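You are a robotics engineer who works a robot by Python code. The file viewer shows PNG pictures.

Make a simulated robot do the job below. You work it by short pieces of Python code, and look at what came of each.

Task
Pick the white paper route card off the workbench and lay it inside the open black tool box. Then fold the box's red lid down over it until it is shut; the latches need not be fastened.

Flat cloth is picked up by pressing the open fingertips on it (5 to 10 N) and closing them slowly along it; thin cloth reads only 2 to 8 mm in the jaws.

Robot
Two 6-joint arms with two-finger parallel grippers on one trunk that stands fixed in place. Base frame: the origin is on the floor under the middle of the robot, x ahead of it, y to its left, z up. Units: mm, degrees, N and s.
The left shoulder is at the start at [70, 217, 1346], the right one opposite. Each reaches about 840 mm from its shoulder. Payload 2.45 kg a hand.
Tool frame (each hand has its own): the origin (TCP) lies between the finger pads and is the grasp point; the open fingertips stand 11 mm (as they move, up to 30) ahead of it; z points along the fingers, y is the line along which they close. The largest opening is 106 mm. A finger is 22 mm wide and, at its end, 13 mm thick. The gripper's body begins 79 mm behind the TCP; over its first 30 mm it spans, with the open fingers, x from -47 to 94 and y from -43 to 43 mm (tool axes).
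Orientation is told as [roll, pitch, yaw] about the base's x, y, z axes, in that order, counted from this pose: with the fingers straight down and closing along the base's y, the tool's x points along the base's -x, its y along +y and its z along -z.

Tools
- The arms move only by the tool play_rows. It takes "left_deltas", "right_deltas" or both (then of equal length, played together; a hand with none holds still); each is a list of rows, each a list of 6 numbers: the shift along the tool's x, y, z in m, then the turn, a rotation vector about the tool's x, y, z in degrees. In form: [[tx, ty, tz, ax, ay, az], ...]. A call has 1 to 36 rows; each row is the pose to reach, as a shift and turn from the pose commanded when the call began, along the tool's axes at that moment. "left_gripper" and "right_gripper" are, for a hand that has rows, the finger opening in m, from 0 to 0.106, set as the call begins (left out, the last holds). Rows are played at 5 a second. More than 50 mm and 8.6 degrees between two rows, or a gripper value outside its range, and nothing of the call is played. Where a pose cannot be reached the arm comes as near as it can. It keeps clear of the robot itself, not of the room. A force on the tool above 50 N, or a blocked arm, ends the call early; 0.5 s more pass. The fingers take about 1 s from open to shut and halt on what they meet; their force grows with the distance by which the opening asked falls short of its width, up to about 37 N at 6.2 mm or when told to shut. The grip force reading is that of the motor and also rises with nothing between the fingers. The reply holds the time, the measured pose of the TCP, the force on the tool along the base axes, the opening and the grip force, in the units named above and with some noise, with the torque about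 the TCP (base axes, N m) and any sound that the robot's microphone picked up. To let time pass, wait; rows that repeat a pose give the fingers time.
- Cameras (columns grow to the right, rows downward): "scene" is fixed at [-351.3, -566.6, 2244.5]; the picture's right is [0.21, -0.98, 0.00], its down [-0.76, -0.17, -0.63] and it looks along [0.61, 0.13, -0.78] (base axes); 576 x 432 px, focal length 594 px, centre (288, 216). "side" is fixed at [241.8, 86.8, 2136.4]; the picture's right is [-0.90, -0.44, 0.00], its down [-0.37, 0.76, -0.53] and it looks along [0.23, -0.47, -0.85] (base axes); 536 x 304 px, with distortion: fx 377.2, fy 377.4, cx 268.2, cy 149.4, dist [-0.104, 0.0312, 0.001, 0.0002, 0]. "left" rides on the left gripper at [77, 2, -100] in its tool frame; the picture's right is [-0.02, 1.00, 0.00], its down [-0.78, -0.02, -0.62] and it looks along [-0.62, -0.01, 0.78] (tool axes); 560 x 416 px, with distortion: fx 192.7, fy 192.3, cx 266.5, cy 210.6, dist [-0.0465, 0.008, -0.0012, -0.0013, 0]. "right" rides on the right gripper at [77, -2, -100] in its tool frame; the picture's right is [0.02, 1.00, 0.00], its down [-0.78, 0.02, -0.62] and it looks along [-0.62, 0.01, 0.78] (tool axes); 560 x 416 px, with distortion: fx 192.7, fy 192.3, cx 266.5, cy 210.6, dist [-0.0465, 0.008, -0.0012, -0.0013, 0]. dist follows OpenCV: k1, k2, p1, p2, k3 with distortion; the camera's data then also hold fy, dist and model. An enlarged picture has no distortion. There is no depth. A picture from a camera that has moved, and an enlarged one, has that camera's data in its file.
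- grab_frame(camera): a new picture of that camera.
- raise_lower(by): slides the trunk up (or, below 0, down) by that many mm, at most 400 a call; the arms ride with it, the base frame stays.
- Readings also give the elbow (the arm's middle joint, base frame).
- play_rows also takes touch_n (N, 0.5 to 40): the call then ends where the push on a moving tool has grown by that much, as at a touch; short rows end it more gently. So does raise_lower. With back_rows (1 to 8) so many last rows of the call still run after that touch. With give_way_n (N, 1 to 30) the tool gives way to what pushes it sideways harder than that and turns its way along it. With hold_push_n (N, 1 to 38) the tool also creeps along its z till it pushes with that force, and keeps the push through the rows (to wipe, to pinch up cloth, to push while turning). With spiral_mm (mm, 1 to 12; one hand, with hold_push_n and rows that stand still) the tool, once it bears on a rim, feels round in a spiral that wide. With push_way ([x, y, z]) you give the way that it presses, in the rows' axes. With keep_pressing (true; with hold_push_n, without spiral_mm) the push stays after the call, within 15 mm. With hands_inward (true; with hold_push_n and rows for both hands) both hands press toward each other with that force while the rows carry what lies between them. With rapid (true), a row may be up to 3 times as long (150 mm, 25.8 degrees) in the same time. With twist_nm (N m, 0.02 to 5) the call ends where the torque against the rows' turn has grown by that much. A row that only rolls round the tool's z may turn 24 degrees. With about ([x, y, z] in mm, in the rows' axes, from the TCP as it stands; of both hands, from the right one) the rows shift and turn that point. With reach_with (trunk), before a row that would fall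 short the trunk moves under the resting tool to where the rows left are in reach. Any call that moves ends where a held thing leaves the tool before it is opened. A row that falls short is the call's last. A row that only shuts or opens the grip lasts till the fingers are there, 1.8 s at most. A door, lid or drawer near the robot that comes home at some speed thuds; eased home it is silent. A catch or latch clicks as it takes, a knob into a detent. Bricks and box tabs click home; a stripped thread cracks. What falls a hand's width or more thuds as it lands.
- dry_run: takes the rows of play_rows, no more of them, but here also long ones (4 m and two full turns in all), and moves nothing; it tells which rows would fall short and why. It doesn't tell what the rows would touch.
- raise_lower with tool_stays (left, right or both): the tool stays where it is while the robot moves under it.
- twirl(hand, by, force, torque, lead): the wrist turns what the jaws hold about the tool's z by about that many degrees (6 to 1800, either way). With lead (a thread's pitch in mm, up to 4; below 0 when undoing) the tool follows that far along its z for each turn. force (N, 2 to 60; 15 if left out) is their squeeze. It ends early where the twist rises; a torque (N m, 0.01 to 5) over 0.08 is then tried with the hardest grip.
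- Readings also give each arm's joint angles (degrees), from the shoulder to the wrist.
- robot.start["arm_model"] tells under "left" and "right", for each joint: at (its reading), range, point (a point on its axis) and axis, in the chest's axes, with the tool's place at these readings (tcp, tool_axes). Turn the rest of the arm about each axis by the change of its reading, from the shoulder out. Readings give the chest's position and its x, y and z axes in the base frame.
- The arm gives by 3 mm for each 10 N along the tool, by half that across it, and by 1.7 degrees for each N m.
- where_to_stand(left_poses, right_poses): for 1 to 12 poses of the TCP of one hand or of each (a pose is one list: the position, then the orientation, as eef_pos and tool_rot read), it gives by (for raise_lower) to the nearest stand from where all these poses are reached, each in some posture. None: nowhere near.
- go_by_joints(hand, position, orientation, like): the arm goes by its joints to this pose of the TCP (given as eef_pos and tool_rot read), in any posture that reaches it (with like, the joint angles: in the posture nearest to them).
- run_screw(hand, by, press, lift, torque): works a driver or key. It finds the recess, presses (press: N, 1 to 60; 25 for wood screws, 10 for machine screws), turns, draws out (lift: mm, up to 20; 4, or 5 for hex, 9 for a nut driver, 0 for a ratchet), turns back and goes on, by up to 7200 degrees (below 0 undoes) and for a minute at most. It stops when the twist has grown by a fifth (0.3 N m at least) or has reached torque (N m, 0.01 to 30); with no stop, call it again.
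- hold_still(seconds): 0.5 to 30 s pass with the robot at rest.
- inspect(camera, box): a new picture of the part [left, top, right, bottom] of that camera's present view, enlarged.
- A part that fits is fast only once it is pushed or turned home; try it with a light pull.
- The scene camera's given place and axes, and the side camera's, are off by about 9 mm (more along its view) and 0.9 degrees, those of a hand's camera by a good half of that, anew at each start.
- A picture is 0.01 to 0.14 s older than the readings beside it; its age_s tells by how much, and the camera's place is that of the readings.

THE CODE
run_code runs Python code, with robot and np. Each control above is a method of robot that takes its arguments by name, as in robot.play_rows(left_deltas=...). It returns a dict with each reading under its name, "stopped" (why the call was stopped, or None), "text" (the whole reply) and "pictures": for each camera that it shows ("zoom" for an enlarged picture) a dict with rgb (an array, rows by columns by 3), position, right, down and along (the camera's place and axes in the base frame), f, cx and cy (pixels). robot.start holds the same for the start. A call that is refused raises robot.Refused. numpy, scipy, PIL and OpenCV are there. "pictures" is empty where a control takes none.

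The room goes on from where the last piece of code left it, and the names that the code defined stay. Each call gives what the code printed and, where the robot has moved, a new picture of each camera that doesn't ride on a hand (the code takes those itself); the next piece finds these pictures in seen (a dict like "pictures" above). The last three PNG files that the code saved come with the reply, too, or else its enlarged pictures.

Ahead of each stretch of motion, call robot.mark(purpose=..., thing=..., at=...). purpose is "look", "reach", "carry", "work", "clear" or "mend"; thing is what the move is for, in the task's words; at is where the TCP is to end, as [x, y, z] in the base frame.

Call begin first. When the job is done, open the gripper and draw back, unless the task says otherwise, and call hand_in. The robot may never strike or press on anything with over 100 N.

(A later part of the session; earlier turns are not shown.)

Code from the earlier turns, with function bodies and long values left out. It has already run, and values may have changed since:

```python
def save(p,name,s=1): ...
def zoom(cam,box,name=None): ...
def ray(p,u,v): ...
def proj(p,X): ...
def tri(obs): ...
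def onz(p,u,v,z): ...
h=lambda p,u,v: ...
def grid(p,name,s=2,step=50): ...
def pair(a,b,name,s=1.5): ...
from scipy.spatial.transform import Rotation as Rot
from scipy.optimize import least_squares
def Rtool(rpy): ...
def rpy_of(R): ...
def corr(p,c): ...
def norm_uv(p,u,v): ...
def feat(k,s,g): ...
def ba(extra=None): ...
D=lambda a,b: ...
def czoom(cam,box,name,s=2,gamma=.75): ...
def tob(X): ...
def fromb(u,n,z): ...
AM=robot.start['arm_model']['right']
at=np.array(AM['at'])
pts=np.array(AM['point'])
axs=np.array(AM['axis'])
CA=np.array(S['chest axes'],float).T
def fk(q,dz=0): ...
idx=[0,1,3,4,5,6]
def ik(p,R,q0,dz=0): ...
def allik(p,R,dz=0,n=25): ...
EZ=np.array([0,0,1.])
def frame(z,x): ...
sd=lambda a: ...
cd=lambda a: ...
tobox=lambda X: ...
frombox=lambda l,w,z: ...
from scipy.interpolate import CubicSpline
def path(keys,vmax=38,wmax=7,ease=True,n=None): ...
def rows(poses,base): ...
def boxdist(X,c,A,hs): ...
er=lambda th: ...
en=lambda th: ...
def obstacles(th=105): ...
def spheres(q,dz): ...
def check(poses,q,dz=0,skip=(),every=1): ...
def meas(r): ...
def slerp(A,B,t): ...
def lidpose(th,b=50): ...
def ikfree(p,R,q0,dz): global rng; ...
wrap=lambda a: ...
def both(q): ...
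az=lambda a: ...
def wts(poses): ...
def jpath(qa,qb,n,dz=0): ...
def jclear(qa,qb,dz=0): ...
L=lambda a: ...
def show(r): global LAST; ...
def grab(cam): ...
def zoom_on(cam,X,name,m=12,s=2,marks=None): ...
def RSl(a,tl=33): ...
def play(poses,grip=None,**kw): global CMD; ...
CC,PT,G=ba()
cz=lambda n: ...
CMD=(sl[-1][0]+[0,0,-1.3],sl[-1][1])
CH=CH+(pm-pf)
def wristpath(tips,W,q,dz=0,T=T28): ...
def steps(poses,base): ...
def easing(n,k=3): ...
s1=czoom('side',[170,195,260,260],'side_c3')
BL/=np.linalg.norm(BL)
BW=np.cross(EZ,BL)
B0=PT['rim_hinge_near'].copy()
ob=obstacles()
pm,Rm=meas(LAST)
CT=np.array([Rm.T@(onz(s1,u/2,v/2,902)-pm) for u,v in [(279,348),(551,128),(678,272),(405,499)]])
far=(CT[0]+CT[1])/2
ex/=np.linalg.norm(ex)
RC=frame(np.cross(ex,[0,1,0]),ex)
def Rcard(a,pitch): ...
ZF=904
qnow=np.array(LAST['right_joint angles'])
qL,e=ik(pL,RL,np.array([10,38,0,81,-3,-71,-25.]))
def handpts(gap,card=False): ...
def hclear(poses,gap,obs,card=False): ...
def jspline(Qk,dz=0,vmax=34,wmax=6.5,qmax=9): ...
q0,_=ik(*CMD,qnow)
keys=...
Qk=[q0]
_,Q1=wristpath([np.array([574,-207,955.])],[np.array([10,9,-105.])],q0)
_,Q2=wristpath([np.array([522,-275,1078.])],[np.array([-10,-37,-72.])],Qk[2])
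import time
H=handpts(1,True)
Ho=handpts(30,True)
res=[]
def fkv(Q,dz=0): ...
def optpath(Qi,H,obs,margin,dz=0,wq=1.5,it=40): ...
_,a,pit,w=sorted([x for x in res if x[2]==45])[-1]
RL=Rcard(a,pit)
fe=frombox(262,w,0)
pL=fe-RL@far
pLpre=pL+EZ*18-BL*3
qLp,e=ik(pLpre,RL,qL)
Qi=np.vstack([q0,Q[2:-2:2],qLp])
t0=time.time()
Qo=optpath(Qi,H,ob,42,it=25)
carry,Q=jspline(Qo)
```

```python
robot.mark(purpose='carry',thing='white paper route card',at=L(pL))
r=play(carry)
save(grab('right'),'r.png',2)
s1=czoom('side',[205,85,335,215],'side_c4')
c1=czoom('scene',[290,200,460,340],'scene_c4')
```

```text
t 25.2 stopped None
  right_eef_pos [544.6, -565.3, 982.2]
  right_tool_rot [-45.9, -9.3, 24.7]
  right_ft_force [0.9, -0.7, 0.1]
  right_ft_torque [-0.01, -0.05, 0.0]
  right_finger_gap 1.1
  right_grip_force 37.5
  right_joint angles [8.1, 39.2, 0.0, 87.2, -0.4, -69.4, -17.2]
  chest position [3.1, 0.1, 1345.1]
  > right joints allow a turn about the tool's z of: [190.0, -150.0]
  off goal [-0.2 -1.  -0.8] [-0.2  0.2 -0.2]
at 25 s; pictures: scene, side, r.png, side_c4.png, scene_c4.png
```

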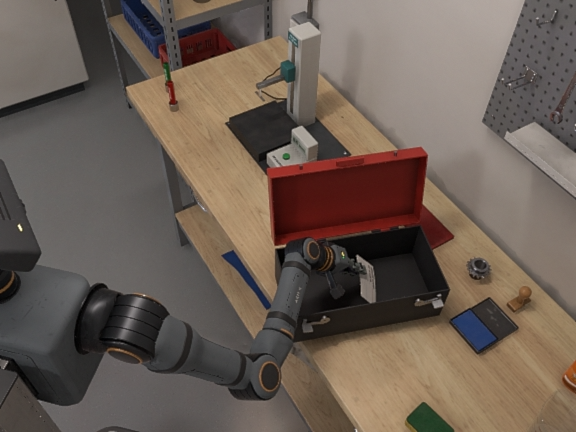

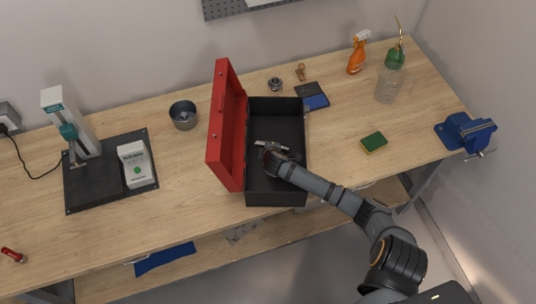

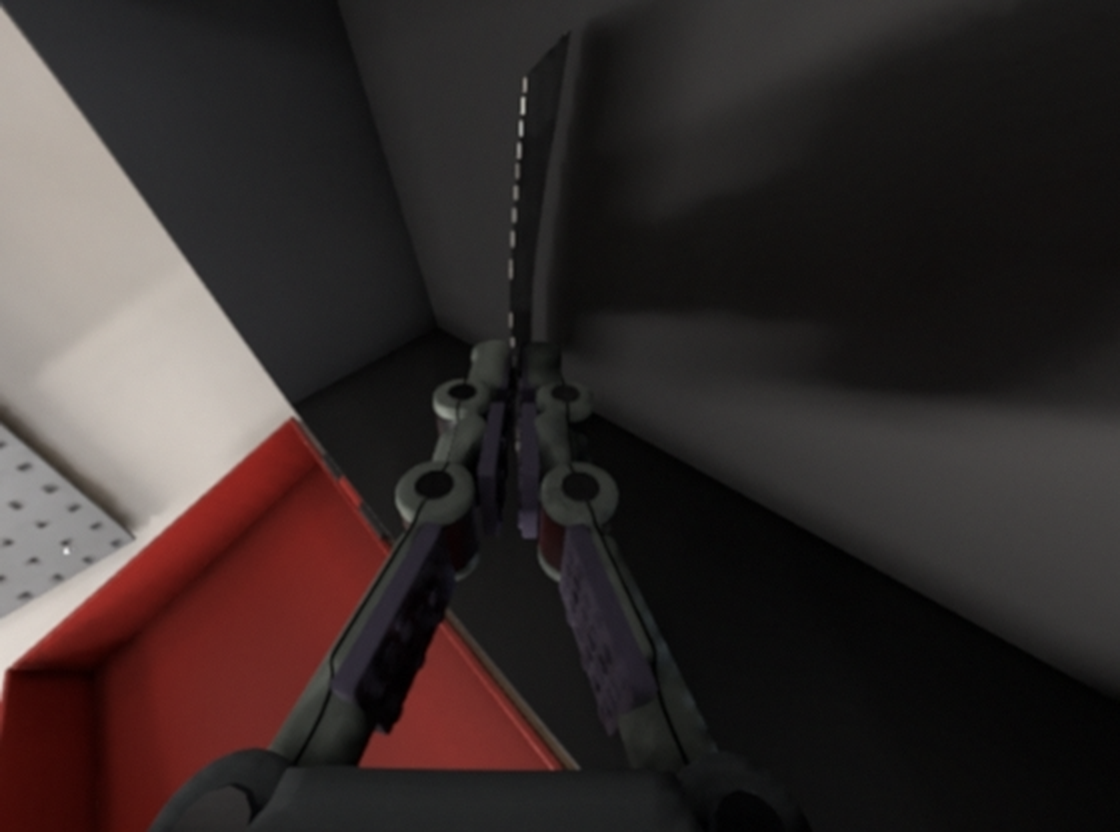

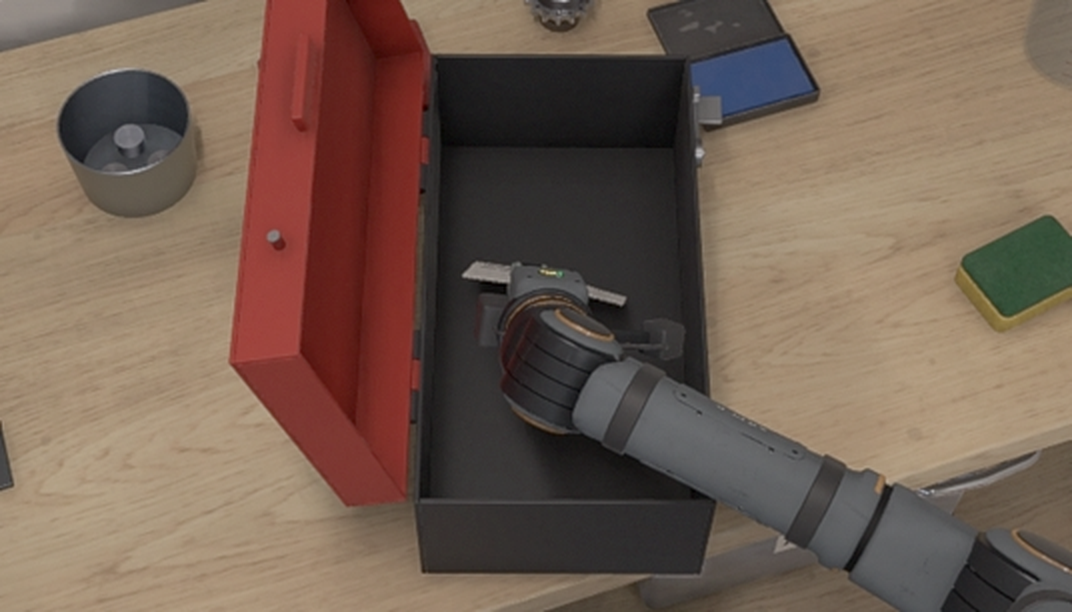

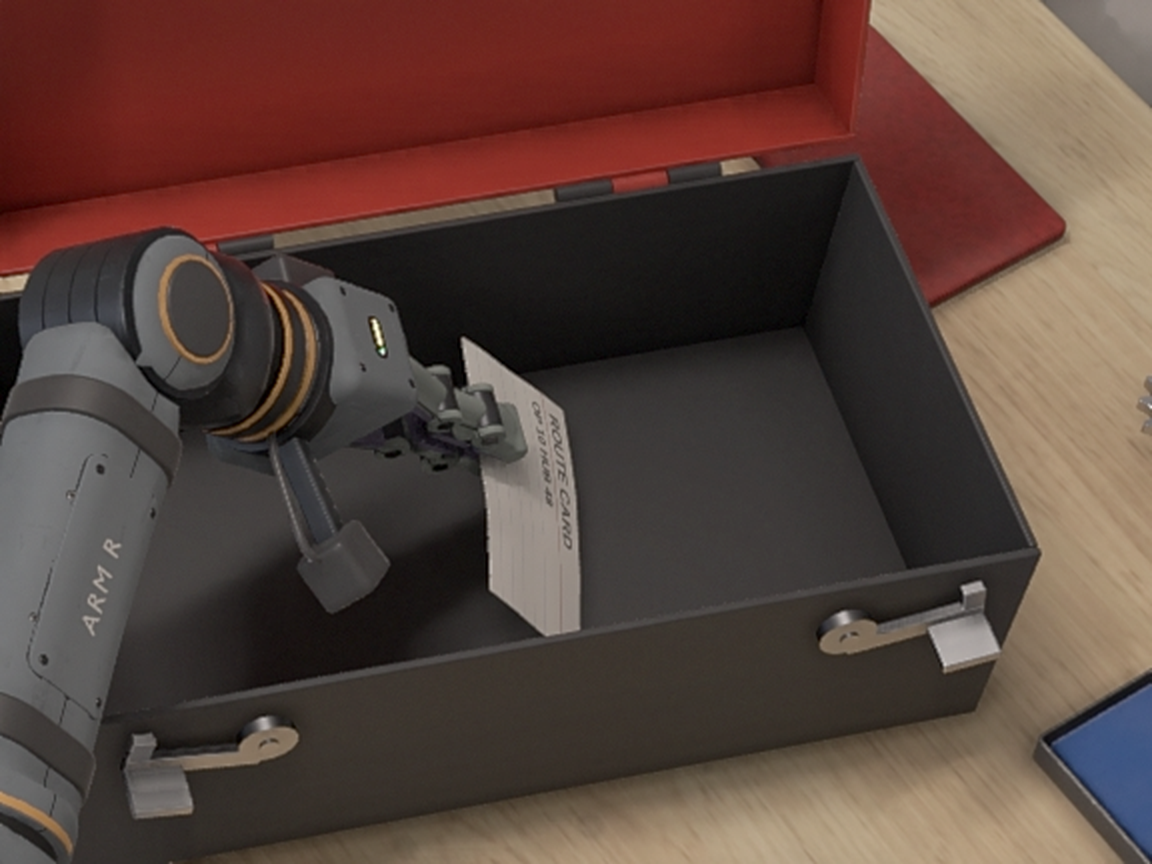

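```python
pD=CMD[0]-EZ*15-BL*7
robot.mark(purpose='carry',thing='white paper route card',at=L(pD))
p0=CMD[0]
r=play([(p0+(pD-p0)*t,RL) for t in easing(4,2)])
pB=pD-BL*46+EZ*2
def handpts(gap,card=False):
    P=[[x,s*(gap/2+y),z] for s in (1,-1) for x in (-11,11) for y in (0,13) for z in (29,20,10)]
    P+=[[x,s*(gap/2+y),z] for s in (1,-1) for x in (-13.5,13.5) for y in (0,24) for z in (-5,-20,-35,-60)]
    P+=[[x,y,z] for x in (-32,0,32) for y in (-43,-20,0,20,43) for z in np.arange(-79,-130,-10)]
    P+=[[45*cd(a),45*sd(a),z] for a in range(0,360,20) for z in np.arange(-125,-262,-10)]
    P+=[[-50,y,z] for y in (-22,-11,0,11,22) for z in np.arange(-105,-161,-8)]
    P+=[[x,y,z] for x in (60,97) for y in (-18,18) for z in (-80,-100,-125)]+[[85,0,-145]]
    return np.array(P,float)
hclear([(pD,RL),(pB,RL)],24,ob)
robot.mark(purpose='clear',thing='white paper route card',at=L(pB))
r=play([(pD,RL)]*2+[(pD+(pB-pD)*t,RL) for t in easing(7,2)],grip=24)
save(grab('right'),'r.png',2)
s1=czoom('side',[205,85,335,215],'side_c4')
c1=czoom('scene',[290,200,460,340],'scene_c4')
```

```text
t 26.4 stopped None
  right_eef_pos [542.1, -558.8, 966.1]
  right_tool_rot [-46.1, -9.5, 24.8]
  right_ft_force [-0.1, 0.0, -0.7]
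  right_ft_torque [-0.07, -0.02, 0.03]
  right_finger_gap 1.1
  right_grip_force 37.1
  right_joint angles [7.0, 37.5, 0.0, 86.7, -2.4, -68.0, -16.3]
  chest position [2.9, 0.1, 1345.1]
  > right joints allow a turn about the tool's z of: [180.0, -150.0]
  off goal [ 0.3 -0.8 -1.9] [-0.3 -0.1 -0.1]
   lid [38, 38]
   wnear [45, 14]
   wfar [158, 204]
   whinge [33, 33]
   wlatch [19, 19]
   latch [22, 22]
   bench [27, 29]
t 29.0 stopped None
  right_eef_pos [521.1, -516.2, 967.7]
  right_tool_rot [-45.5, -9.4, 24.7]
  right_ft_force [-0.8, 0.0, -0.5]
  right_ft_torque [0.04, 0.01, 0.02]
  right_finger_gap 24.2
  right_grip_force 0.1
  right_joint angles [2.0, 35.6, 0.0, 96.1, -4.8, -73.7, -13.6]
  chest position [2.8, 0.4, 1345.1]
  > right joints allow a turn about the tool's z of: [180.0, -150.0]
  off goal [-1.   0.2 -2.3] [ 0.2  0.2 -0.1]
at 29 s; pictures: scene, side, r.png, side_c4.png, scene_c4.png
```

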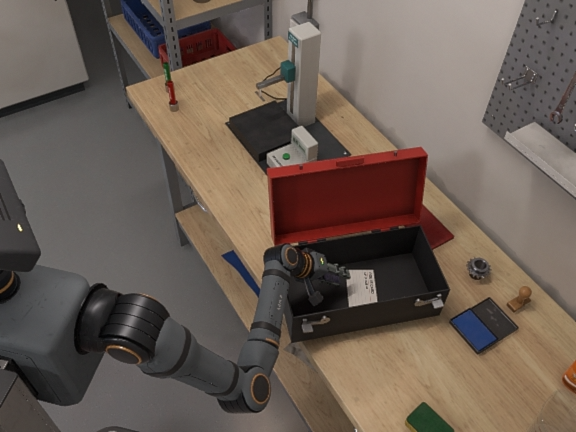

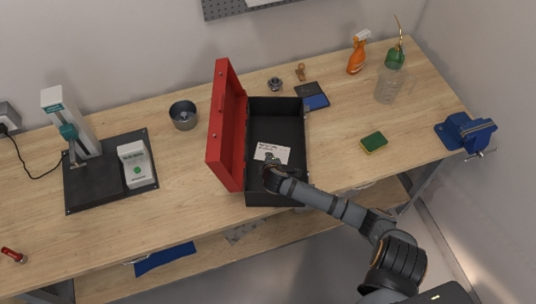

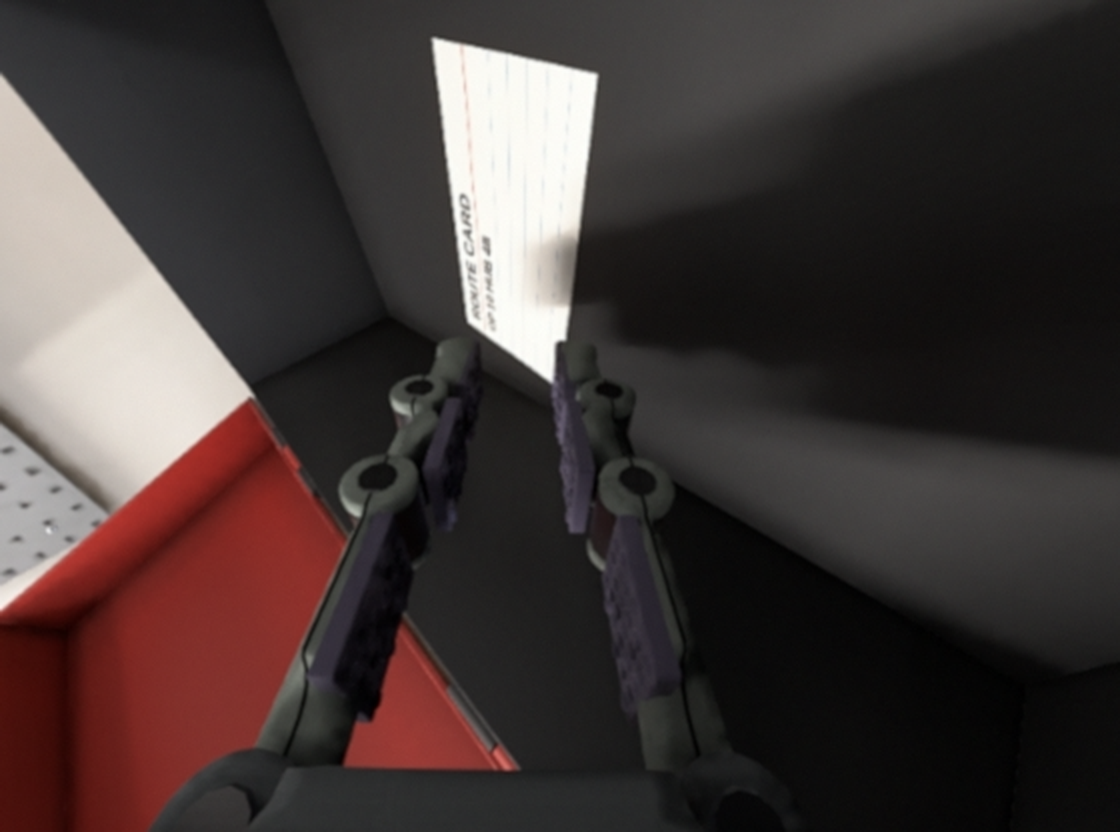

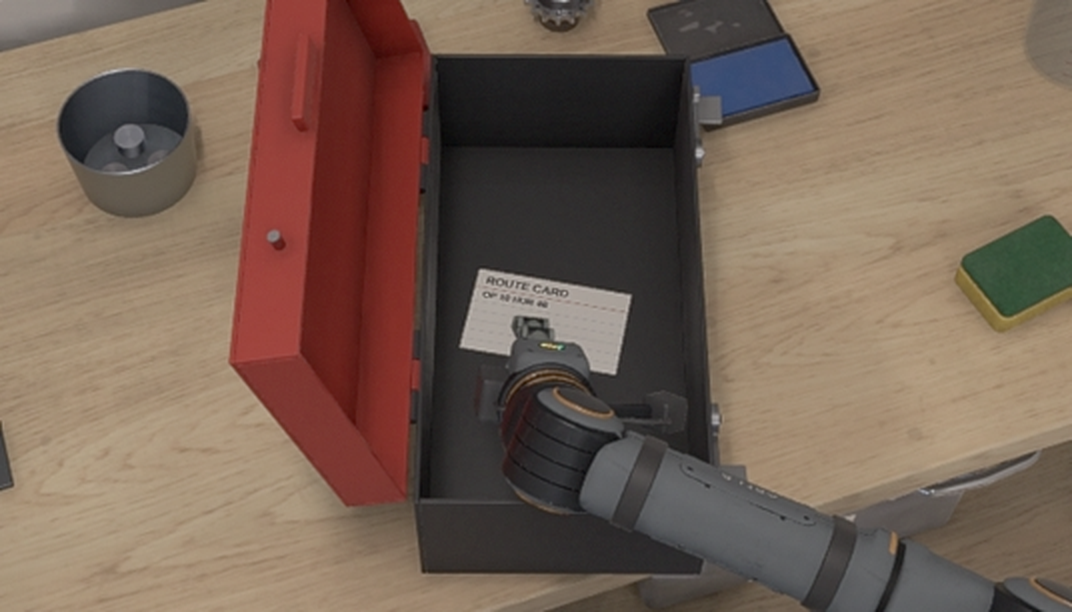

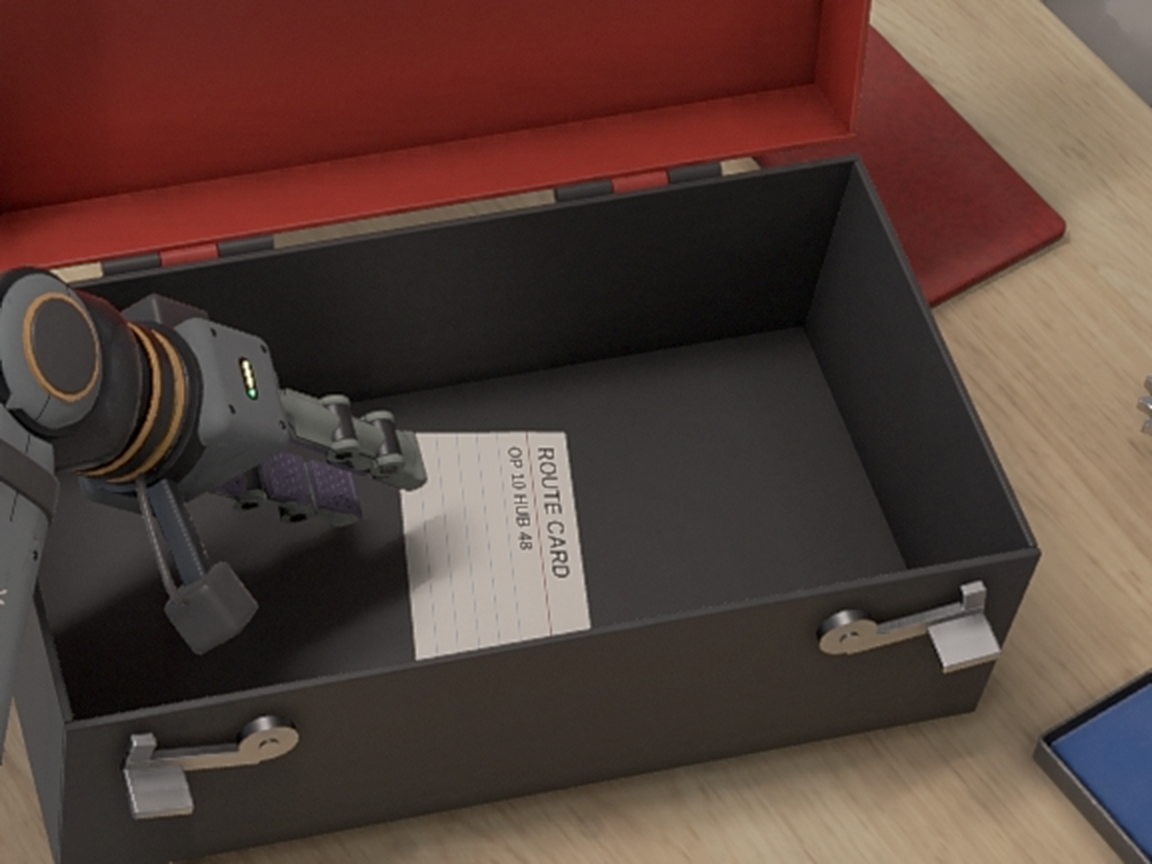

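```python
k1=zoom_on('right',[frombox(250,3,2),frombox(400,3,2)],'right_hinge',m=14)
k2=zoom_on('scene',[frombox(250,3,2),frombox(400,3,2)],'scene_hinge',m=6)
k3=zoom_on('side',[frombox(-10,3,2),frombox(140,3,2)],'side_hinge',m=6)
HW,HZ=4.,1.
def lidpose(th,b=68,l=215,r=222.5,hh=8):
    z=BL*sd(b)-er(th)*cd(b);R=frame(z,er(th))
    return frombox(l,HW,HZ)+er(th)*r+en(th)*hh-29*z,R
qnow=np.array(LAST['right_joint angles']);pm,Rm=meas(LAST);print('model off',pm-fk(qnow)[0])
for b in (64,67,70):
    q=np.array([50,10,0,70,-45,-80,-140.]);print('b',b)
    for th in range(105,-1,-5):
        q,e=ik(*lidpose(th,b),q,118)
        if th%15==0 or 25<th<60: print('  ',th,np.round(q[idx]),round(e,1))
```

```text
right_hinge [[753.0, 684.0], [378.0, 133.0]]
scene_hinge [[98.0, 509.0], [1043.0, 358.0]]
side_hinge [[526.0, 544.0], [547.0, 70.0]]
model off [-0.1  1.  -0.7]
b 64
   105 [  45.   11.   63.  -51.  -78. -133.] 0.0
   90 [  30.   21.   87.  -34.  -81. -126.] 0.0
   75 [  13.   39.  103.  -16.  -80. -105.] 0.0
   60 [-14.  72. 112.  -0. -71. -58.] 0.0
   55 [-29.  90. 113.   1. -69. -31.] 5.4
   50 [-33.  90. 112.  -4. -69. -21.] 14.0
   45 [-38.  90. 111. -11. -69. -11.] 19.3
   40 [-43.  90. 109. -17. -69.   0.] 21.0
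   35 [-48.  90. 108. -24. -68.  12.] 18.9
   30 [-53.  90. 106. -30. -68.  22.] 13.3
   15 [-41.  61.  95. -59. -52.  32.] 0.0
   0 [-27.  41.  75. -93. -45.  60.] 0.0
b 67
   105 [  43.   10.   64.  -53.  -76. -132.] 0.0
   90 [  29.   20.   87.  -38.  -79. -125.] 0.0
   75 [  13.   37.  103.  -21.  -79. -104.] 0.0
   60 [-11.  64. 111.  -8. -73. -63.] 0.0
   55 [-24.  80. 113.  -5. -70. -39.] 0.0
   50 [-34.  90. 112.  -6. -70. -20.] 6.2
   45 [-39.  90. 111. -12. -71. -10.] 11.1
   40 [-43.  90. 110. -17. -70.   0.] 12.7
   35 [-48.  90. 108. -23. -70.  11.] 10.9
   30 [-52.  90. 106. -28. -70.  21.] 5.8
   15 [-38.  58.  95. -58. -53.  27.] 0.0
   0 [-26.  40.  76. -89. -46.  55.] 0.0
b 70
   105 [  41.   10.   65.  -56.  -74. -130.] 0.0
   90 [  27.   19.   87.  -41.  -76. -123.] 0.0
   75 [  12.   35.  102.  -26.  -77. -103.] 0.0
   60 [ -9.  58. 111. -14. -73. -66.] 0.0
   55 [-18.  68. 112. -13. -72. -49.] 0.0
   50 [-29.  80. 112. -11. -71. -28.] 0.0
   45 [-39.  90. 112. -12. -72. -10.] 2.8
   40 [-43.  90. 110. -17. -72.   0.] 4.3
   35 [-48.  90. 109. -22. -72.  10.] 2.7
   30 [-45.  81. 107. -31. -68.  11.] 0.0
   15 [-35.  54.  95. -58. -54.  23.] 0.0
   0 [-25.  38.  77. -86. -47.  51.] 0.0
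at 29 s; pictures: right_hinge.png, scene_hinge.png, side_hinge.png
```

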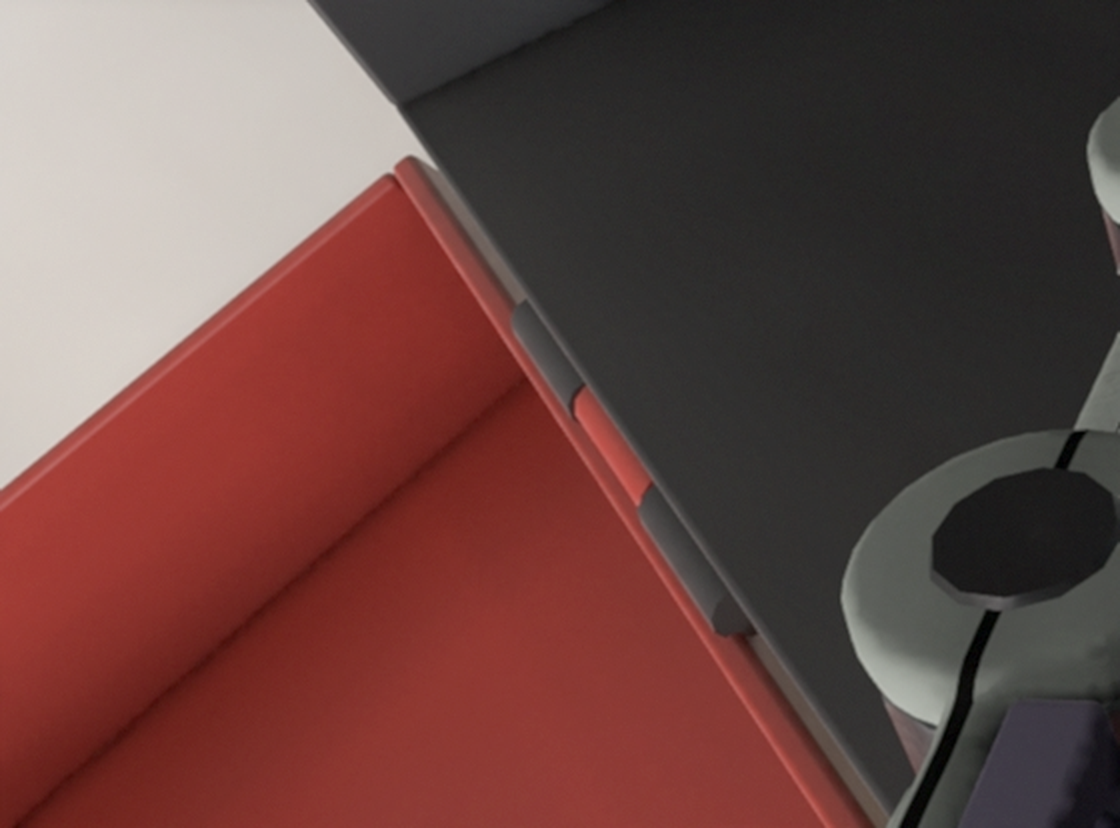

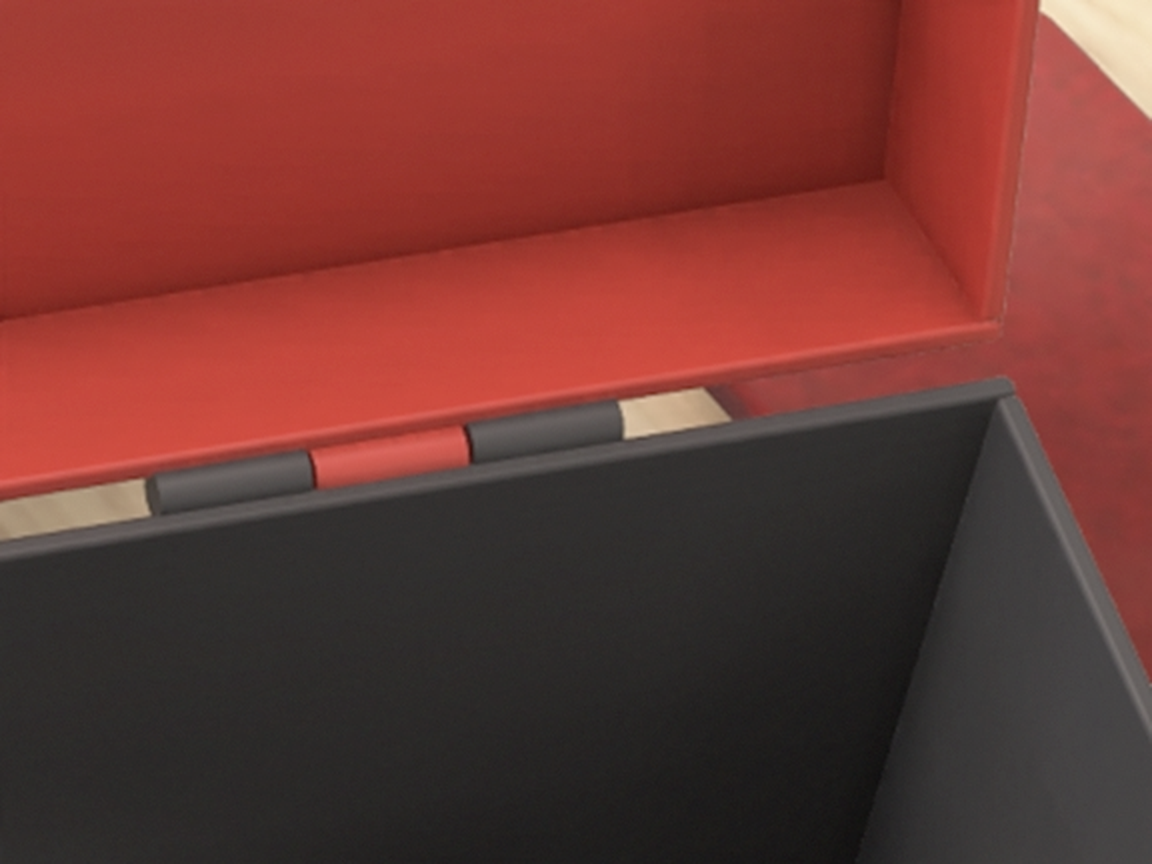

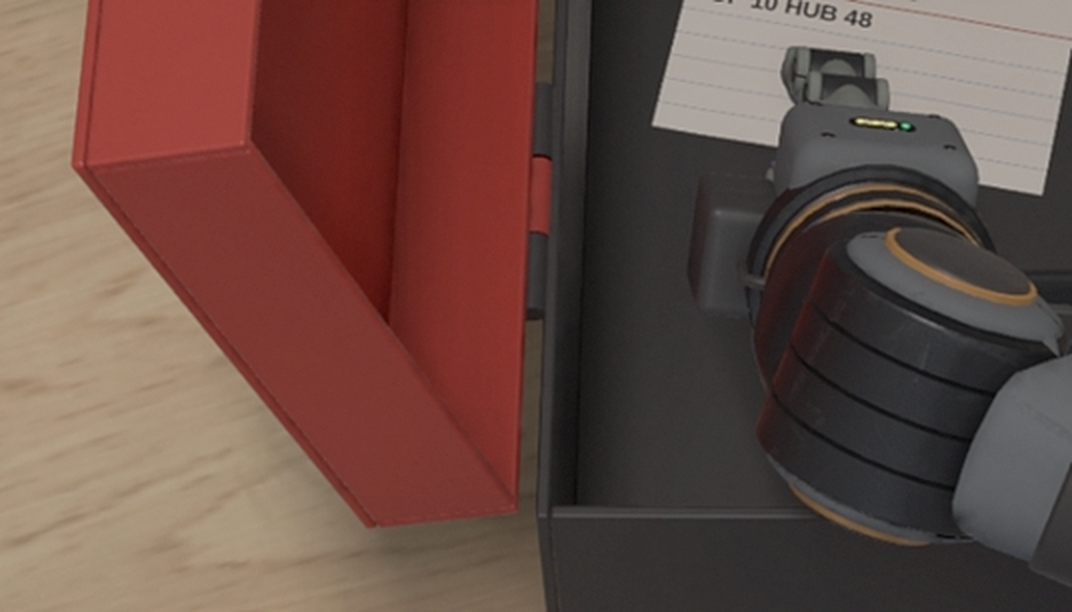

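```python
HW,HZ,TH0=4.5,.5,104.8
tipz=lambda gap:27.5-55+np.sqrt(55**2-(gap/2+12.5-27)**2)
def endpose(th,b,gap,l=22,r=176,hh=21.2,m=0):
    z=BL*sd(b)-er(th)*cd(b);x=er(th)*sd(b)+BL*cd(b);R=frame(z*cd(m)-en(th)*sd(m),x)
    return frombox(l,HW,HZ)+er(th)*r+en(th)*hh-tipz(gap)*R[:,2],R
def wedge(th,b,gap,d,m,r=176):
    z=BL*sd(b)-er(th)*cd(b);x=er(th)*sd(b)+BL*cd(b);R=frame(z*cd(m)-en(th)*sd(m),x)
    return frombox(d,HW,HZ)+er(th)*r-en(th)*d/sd(b)*np.tan(np.radians(m))-R@[0,gap/2,tipz(gap)],R
bof=lambda th:float(np.interp(th,[20,30,45,70,90,105],[90,86,76,62,55,52]))
q=np.array([50,-5,0,70,-55,-80,-140.])
for th in [104.8,95,85,75,65,55,45,35,28]:
    q,e=ik(*endpose(th,bof(th),46),q);print(th,np.round(q[idx]),round(e,1))
    if th>104: qG=q
for th,d,m in [(22,21,10),(15,18,24),(9,14,38),(1,0,38)]:
    q,e=ik(*wedge(th,90,76,d,m),q);print(th,np.round(q[idx]),round(e,1))
```

```text
104.8 [  42.  -11.   89.  -65. -104. -149.] 0.0
95 [  35.  -11.  103.  -62. -102. -148.] 0.0
85 [  27.  -10.  116.  -58.  -98. -145.] 0.0
75 [  18.   -7.  127.  -53.  -93. -137.] 0.0
65 [   7.   -3.  136.  -50.  -87. -125.] 0.0
55 [  -5.   -0.  140.  -52.  -77. -108.] 0.0
45 [-15.   2. 140. -59. -70. -87.] 0.0
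35 [-22.   0. 136. -71. -64. -65.] 0.0
28 [-24.  -1. 132. -79. -64. -50.] 0.0
22 [-16.   1. 132. -71. -76. -52.] 0.0
15 [-12.  14. 134. -50. -95. -47.] 0.0
9 [ -11.   39.  134.  -15. -112.  -25.] 0.0
1 [ -20.   48.  139.   -7. -107.   -6.] 0.0
at 29 s; pictures: none, as the robot has not moved
```

```python
bof=lambda th:float(np.interp(th,[22,30,45,70,90,105],[88,84,73,58,51,48]))
GA=70
PG=endpose(TH0,48,GA,l=24,r=178);PA=(PG[0]-PG[1][:,2]*50-BL*8,PG[1])
qA,e=ik(*PA,qG);print(qA,e)
q0,_=ik(*CMD,qnow)
ob=obstacles(TH0)
k1_,e=ik(np.array([490,-460,1085.]),Rcard(-68,38),q0);print(k1_,e)
k2_=np.array([15,5,0,120,-40,-100,-90.]);print(fk(k2_)[0])
Qk=np.array([q0,k1_,k2_,qA]);Qi=CubicSpline([0,.3,.65,1],Qk,bc_type='natural')(np.linspace(0,1,16))
H=handpts(GA)
def optpath2(Qi,H,obs,margin,**k): return optpath(Qi,H,obs,margin,**k)
Qo=optpath(Qi,H,ob,40,it=30)
reach3,Q=jspline(Qo,vmax=38,wmax=7.3,qmax=10);reach3[-1]=PA
for (p,R),q in zip(reach3,Q): print(p,np.round(q[idx]))
print(len(reach3),steps(reach3,CMD));hclear(reach3+[PG],GA,ob)
fold=[endpose(th,bof(th),46,l=24,r=178) for th in (95,85,75,65,55,45,35,28)]+[wedge(th,88,76,d,m,r=178) for th,d,m in [(15,18,22),(9,14,34),(1,0,36)]]
print(robot.dry_run(right_deltas=rows(reach3[1::2]+[PA,PG]+fold,CMD))['text'])
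q=qA
for p in [PG]+fold: q,e=ik(*p,q);print(np.round(q[idx]),round(e,1))
```

```text
[  47.7  -16.7    0.    87.2  -68.9 -110.7 -151.8] 1.4046911457927049e-13
[ -4.6  46.5   0.  122.3  -1.4 -88.8 -12.5] 2.4972852318893767e-13
[ 512.1 -381.2 1140.9]
[ 522.5 -514.7  975.2] [  3.  35.  97.  -5. -75. -15.]
[ 523.1 -510.2  989.1] [  3.  35.  99.  -6. -78. -20.]
[ 523.4 -503.1 1011.3] [  5.  35. 101.  -7. -82. -27.]
[ 523.1 -495.2 1036.5] [  7.  34. 104.  -9. -87. -35.]
[ 522.1 -487.7 1061.4] [  8.  33. 107. -11. -91. -44.]
[ 520.9 -480.3 1086.1] [ 10.  32. 109. -13. -95. -53.]
[ 519.6 -473.  1110.5] [ 13.  30. 112. -16. -99. -62.]
[ 518.4 -465.7 1133.6] [  15.   28.  114.  -19. -102.  -72.]
[ 517.6 -458.3 1155.5] [  17.   27.  115.  -21. -104.  -81.]
[ 517.5 -450.4 1175.9] [  20.   24.  116.  -24. -106.  -91.]
[ 518.3 -441.9 1194.7] [  23.   22.  117.  -27. -108. -100.]
[ 520.8 -432.1 1211.7] [  26.   19.  117.  -31. -109. -110.]
[ 525.7 -420.1 1226.3] [  29.   15.  117.  -35. -110. -119.]
[ 535.  -403.8 1237.8] [  33.    9.  114.  -40. -110. -129.]
[ 551.5 -381.2 1244.6] [  38.    3.  109.  -46. -110. -137.]
[ 570.8 -353.6 1245.4] [  42.   -3.  102.  -52. -110. -143.]
[ 585.2 -323.3 1242.2] [  45.   -9.   95.  -58. -110. -147.]
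[ 587.8 -298.8 1240.5] [  47.  -13.   90.  -64. -110. -150.]
[ 586.6 -284.3 1240.7] [  48.  -16.   88.  -68. -111. -151.]
[ 586.  -279.5 1241.1] [  48.  -17.   87.  -69. -111. -152.]
20 (np.float64(33.68382219383245), np.float64(6.940164773678108))
   lid [37, 37, 39, 42, 42, 43, 45, 47, 46, 44, 41, 36, 28, 16, -3, -8, 0, 10, 12, 14, 10]
   wnear [17, 24, 34, 41, 44, 58, 73, 89, 105, 123, 142, 159, 172, 183, 190, 192, 192, 196, 200, 202, 169]
   wfar [190, 193, 199, 209, 221, 236, 253, 271, 289, 306, 323, 339, 355, 370, 385, 400, 418, 438, 451, 456, 400]
   whinge [33, 36, 43, 47, 55, 63, 74, 91, 109, 127, 144, 159, 172, 182, 188, 190, 192, 196, 200, 202, 167]
   wlatch [21, 26, 38, 67, 99, 107, 114, 125, 139, 156, 172, 189, 206, 226, 248, 270, 289, 299, 305, 307, 280]
   latch [24, 29, 41, 69, 101, 110, 116, 128, 142, 158, 174, 191, 208, 228, 250, 272, 291, 302, 309, 311, 282]
   bench [17, 31, 54, 78, 103, 128, 153, 178, 202, 225, 246, 266, 283, 298, 309, 315, 309, 303, 301, 300, 268]
every row is in reach
[  45.   -9.   86.  -60. -108. -149.] 0.0
[  38.   -8.  102.  -57. -107. -149.] 0.0
[  30.   -6.  116.  -52. -105. -145.] 0.0
[  21.   -2.  127.  -46. -101. -137.] 0.0
[   9.    4.  136.  -42.  -95. -124.] 0.0
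[  -4.    9.  142.  -43.  -86. -105.] 0.0
[-16.  11. 142. -51. -76. -85.] 0.0
[-23.   6. 138. -66. -67. -65.] 0.0
[-25.   3. 134. -75. -65. -50.] 0.0
[-15.  16. 135. -50. -93. -46.] 0.0
[ -15.   38.  136.  -20. -108.  -26.] 0.0
[ -23.   50.  140.   -9. -105.   -5.] 0.0
at 29 s; pictures: scene, side
```

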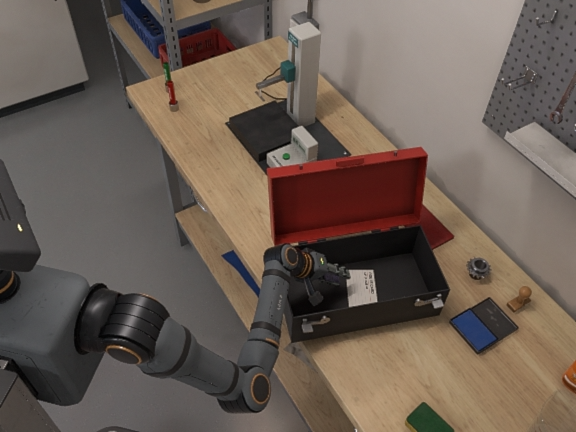

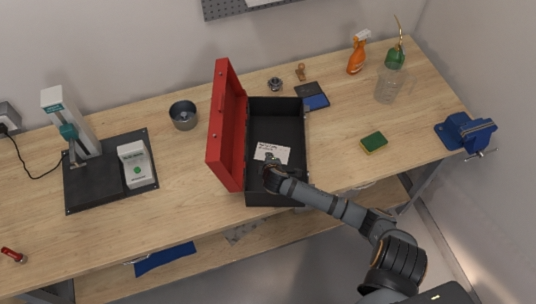

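```python
def optpath(Qi,H,obs,margin,dz=0,wq=1.5,it=40,endslope=5):
    n=len(Qi);lo=np.array([-60,-8,0,10,-160,-112,-165.]);hi=np.array([165,68,0,140,160,50,165.])
    def dense(Q): return np.insert(Q,np.arange(1,n),(Q[1:]+Q[:-1])/2,axis=0)
    def clr(Q):
        P,R,_=fkv(dense(Q),dz);X=(P[:,None]+np.einsum('nij,kj->nki',R,H)).reshape(-1,3)
        return np.array([boxdist(X,*o).reshape(len(P),-1).min(1) for o in obs.values()])
    c=clr(Qi);k=np.arange(2*n-1)/2
    want=np.minimum(margin,np.minimum(c[:,:1]+10*k,c[:,-1:]+endslope*k[::-1]))
    def f(x):
        Q=Qi.copy();Q[1:-1][:,idx]=x.reshape(-1,6);P,R,_=fkv(Q,dz)
        F=np.hstack([P,wq*Q[:,idx],120*R.reshape(n,9)]);l=np.tile(lo,(n,1));l[:,1]-=.28*np.maximum(0,Q[:,0]-12)
        return np.r_[.5*np.diff(F,axis=0).ravel(),1.2*np.diff(F,2,axis=0).ravel(),3*np.maximum(0,want-clr(Q)).ravel(),15*np.maximum(0,np.maximum(l-Q,Q-hi)).ravel()]
    s=least_squares(f,Qi[1:-1][:,idx].ravel(),max_nfev=it)
    Q=Qi.copy();Q[1:-1][:,idx]=s.x.reshape(-1,6);return Q
PG=endpose(TH0,50,GA,l=24,r=178);PA=(PG[0]-PG[1][:,2]*52,PG[1]);qA,e=ik(*PA,qG);print(qA,e)
k3_,e=ik(PA[0]-PA[1][:,2]*18-en(TH0)*50,slerp(PA[1],RL,.08),qA);print(k3_,e)
k2_=np.array([20,12,0,123,-35,-108,-95.])
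Qi=CubicSpline([0,.3,.6,.85,1],np.array([q0,k1_,k2_,k3_,qA]),bc_type='natural')(np.linspace(0,1,16))
Qo=optpath(Qi,H,{k:ob[k] for k in ('lid','wnear','wlatch')},32,it=25)
reach3,Q=jspline(Qo,vmax=36,wmax=7.3,qmax=10);reach3[-1]=PA
for (p,R),q in zip(reach3,Q): print(p,np.round(q[idx]))
print(len(reach3),steps(reach3,CMD));hclear(reach3+[PG],GA,ob)
check(reach3,q0,every=3)
print(robot.dry_run(right_deltas=rows(reach3+[PG],CMD))['text'])
```

```text
[  46.7  -16.7    0.    87.8  -69.9 -108.5 -151.8] 3.6146062116570374e-13
[  43.7  -19.     0.   100.5  -74.2 -111.3 -153.1] 4.68132557620405e-11
[ 522.7 -513.4  976.2] [  3.  35.  97.  -6. -75. -15.]
[ 523.6 -505.7  992.8] [  4.  34.  99.  -8. -79. -20.]
[ 524.4 -493.2 1019.9] [  6.  32. 102. -11. -85. -27.]
[ 525.1 -479.  1051.3] [  9.  29. 106. -15. -91. -36.]
[ 525.1 -465.  1082.5] [ 12.  26. 109. -19. -96. -45.]
[ 524.8 -451.7 1112.2] [  15.   23.  111.  -24. -100.  -55.]
[ 524.5 -439.  1140.1] [  18.   19.  113.  -28. -103.  -64.]
[ 524.3 -426.6 1166.6] [  22.   16.  114.  -33. -106.  -74.]
[ 524.3 -414.3 1191.7] [  25.   12.  115.  -38. -108.  -83.]
[ 524.9 -401.6 1215.5] [  29.    8.  115.  -42. -109.  -93.]
[ 526.3 -388.1 1237.7] [  33.    4.  115.  -47. -110. -103.]
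[ 529.6 -372.8 1257.4] [  36.   -1.  114.  -52. -110. -112.]
[ 535.2 -356.2 1271.6] [  40.   -5.  112.  -57. -111. -121.]
[ 542.3 -340.4 1278.6] [  42.   -9.  109.  -60. -110. -128.]
[ 550.2 -325.5 1280.2] [  44.  -11.  106.  -63. -110. -134.]
[ 558.5 -312.1 1277.5] [  45.  -14.  102.  -65. -110. -139.]
[ 567.  -300.7 1270.9] [  46.  -15.   98.  -67. -110. -143.]
[ 575.4 -292.1 1260.7] [  46.  -16.   94.  -68. -109. -147.]
[ 582.5 -287.1 1249.9] [  47.  -17.   91.  -69. -109. -150.]
[ 586.6 -284.6 1242.8] [  47.  -17.   89.  -70. -109. -151.]
[ 587.9 -283.9 1240.4] [  47.  -17.   88.  -70. -108. -152.]
21 (np.float64(34.43271519004986), np.float64(6.982018487543507))
   lid [36, 34, 33, 33, 33, 32, 32, 36, 39, 36, 33, 32, 33, 32, 31, 27, 21, 16, 15, 14, 12, 10]
   wnear [17, 23, 34, 32, 46, 61, 78, 99, 121, 142, 163, 183, 200, 210, 216, 218, 217, 213, 207, 203, 202, 168]
   wfar [191, 197, 208, 225, 246, 269, 292, 315, 338, 361, 383, 405, 424, 438, 448, 455, 458, 457, 454, 452, 451, 400]
   whinge [33, 36, 37, 46, 46, 56, 74, 96, 120, 143, 165, 185, 201, 211, 216, 218, 217, 213, 207, 203, 201, 167]
   wlatch [22, 30, 48, 83, 121, 134, 147, 163, 182, 203, 225, 245, 264, 278, 288, 297, 302, 305, 306, 307, 307, 279]
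   latch [26, 33, 51, 85, 122, 137, 150, 166, 184, 205, 226, 247, 266, 280, 291, 300, 306, 309, 310, 310, 310, 282]
   bench [18, 35, 63, 93, 124, 154, 182, 209, 236, 261, 285, 307, 324, 335, 341, 343, 341, 327, 313, 303, 300, 268]
0 [ 522.7 -513.4  976.2] [  3  35  97  -6 -75 -15] dq 2 err 0.0 8 wlatch cam
3 [ 525.1 -479.  1051.3] [  9  29 106 -15 -91 -36] dq 9 err 0.0 34 lid body
6 [ 524.5 -439.  1140.1] [  18   19  113  -28 -103  -64] dq 10 err 0.0 36 lid body
9 [ 524.9 -401.6 1215.5] [  29    8  115  -42 -109  -93] dq 10 err 0.0 53 lid body
12 [ 535.2 -356.2 1271.6] [  40   -5  112  -57 -111 -121] dq 9 err 0.0 47 lid fing
15 [ 558.5 -312.1 1277.5] [  45  -14  102  -65 -110 -139] dq 5 err 0.0 26 lid fing
18 [ 582.5 -287.1 1249.9] [  47  -17   91  -69 -109 -150] dq 4 err 0.0 11 lid fing
20 [ 587.9 -283.9 1240.4] [  47  -17   88  -70 -108 -152] dq 1 err 0.0 9 lid fing
every row is in reach
at 29 s; pictures: scene, side
```

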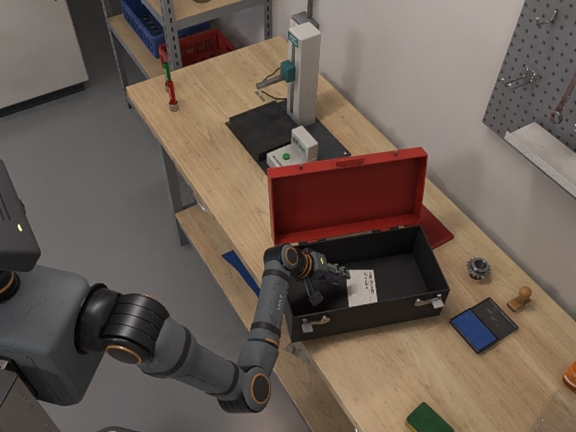

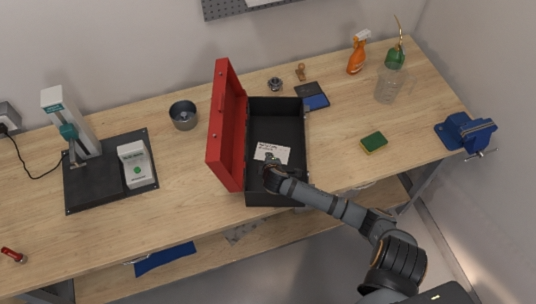

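```python
robot.mark(purpose='reach',thing="the box's red lid",at=L(PG[0]))
r=play(reach3,grip=GA)
g=grab('right');save(g,'r.png',2)
lidpt=lambda th,l,r,hh:frombox(l,HW,HZ)+er(th)*r+en(th)*hh
print(2*proj(g,[lidpt(TH0,0,210,0),lidpt(TH0,0,210,42.4),lidpt(TH0,0,4.5,0),lidpt(TH0,0,4.5,42.4),lidpt(TH0,394,210,0),lidpt(TH0,394,210,42.4)]))
s1=czoom('side',[180,85,335,225],'side_c4')
```

```text
t 34.3 stopped None
  right_eef_pos [587.7, -284.8, 1240.4]
  right_tool_rot [22.4, 47.7, 132.3]
  right_ft_force [-0.1, 0.6, -0.5]
  right_ft_torque [-0.02, -0.01, 0.03]
  right_finger_gap 69.8
  right_grip_force 0.1
  right_joint angles [46.2, -16.7, 0.0, 88.4, -69.8, -108.4, -151.9]
  chest position [4.6, 2.5, 1345.7]
  > right joints allow a turn about the tool's z of: [320.0, -20.0]
  off goal [-0.2 -0.9 -0. ] [ 0.   0.1 -0. ]
[[ 576.2  340.7]
 [ 453.4  339.1]
 [ 546.8  436.7]
 [ 497.9  436.2]
 [ 561.8 -287.4]
 [ 489.1 -290.7]]
at 34 s; pictures: scene, side, r.png, side_c4.png
```

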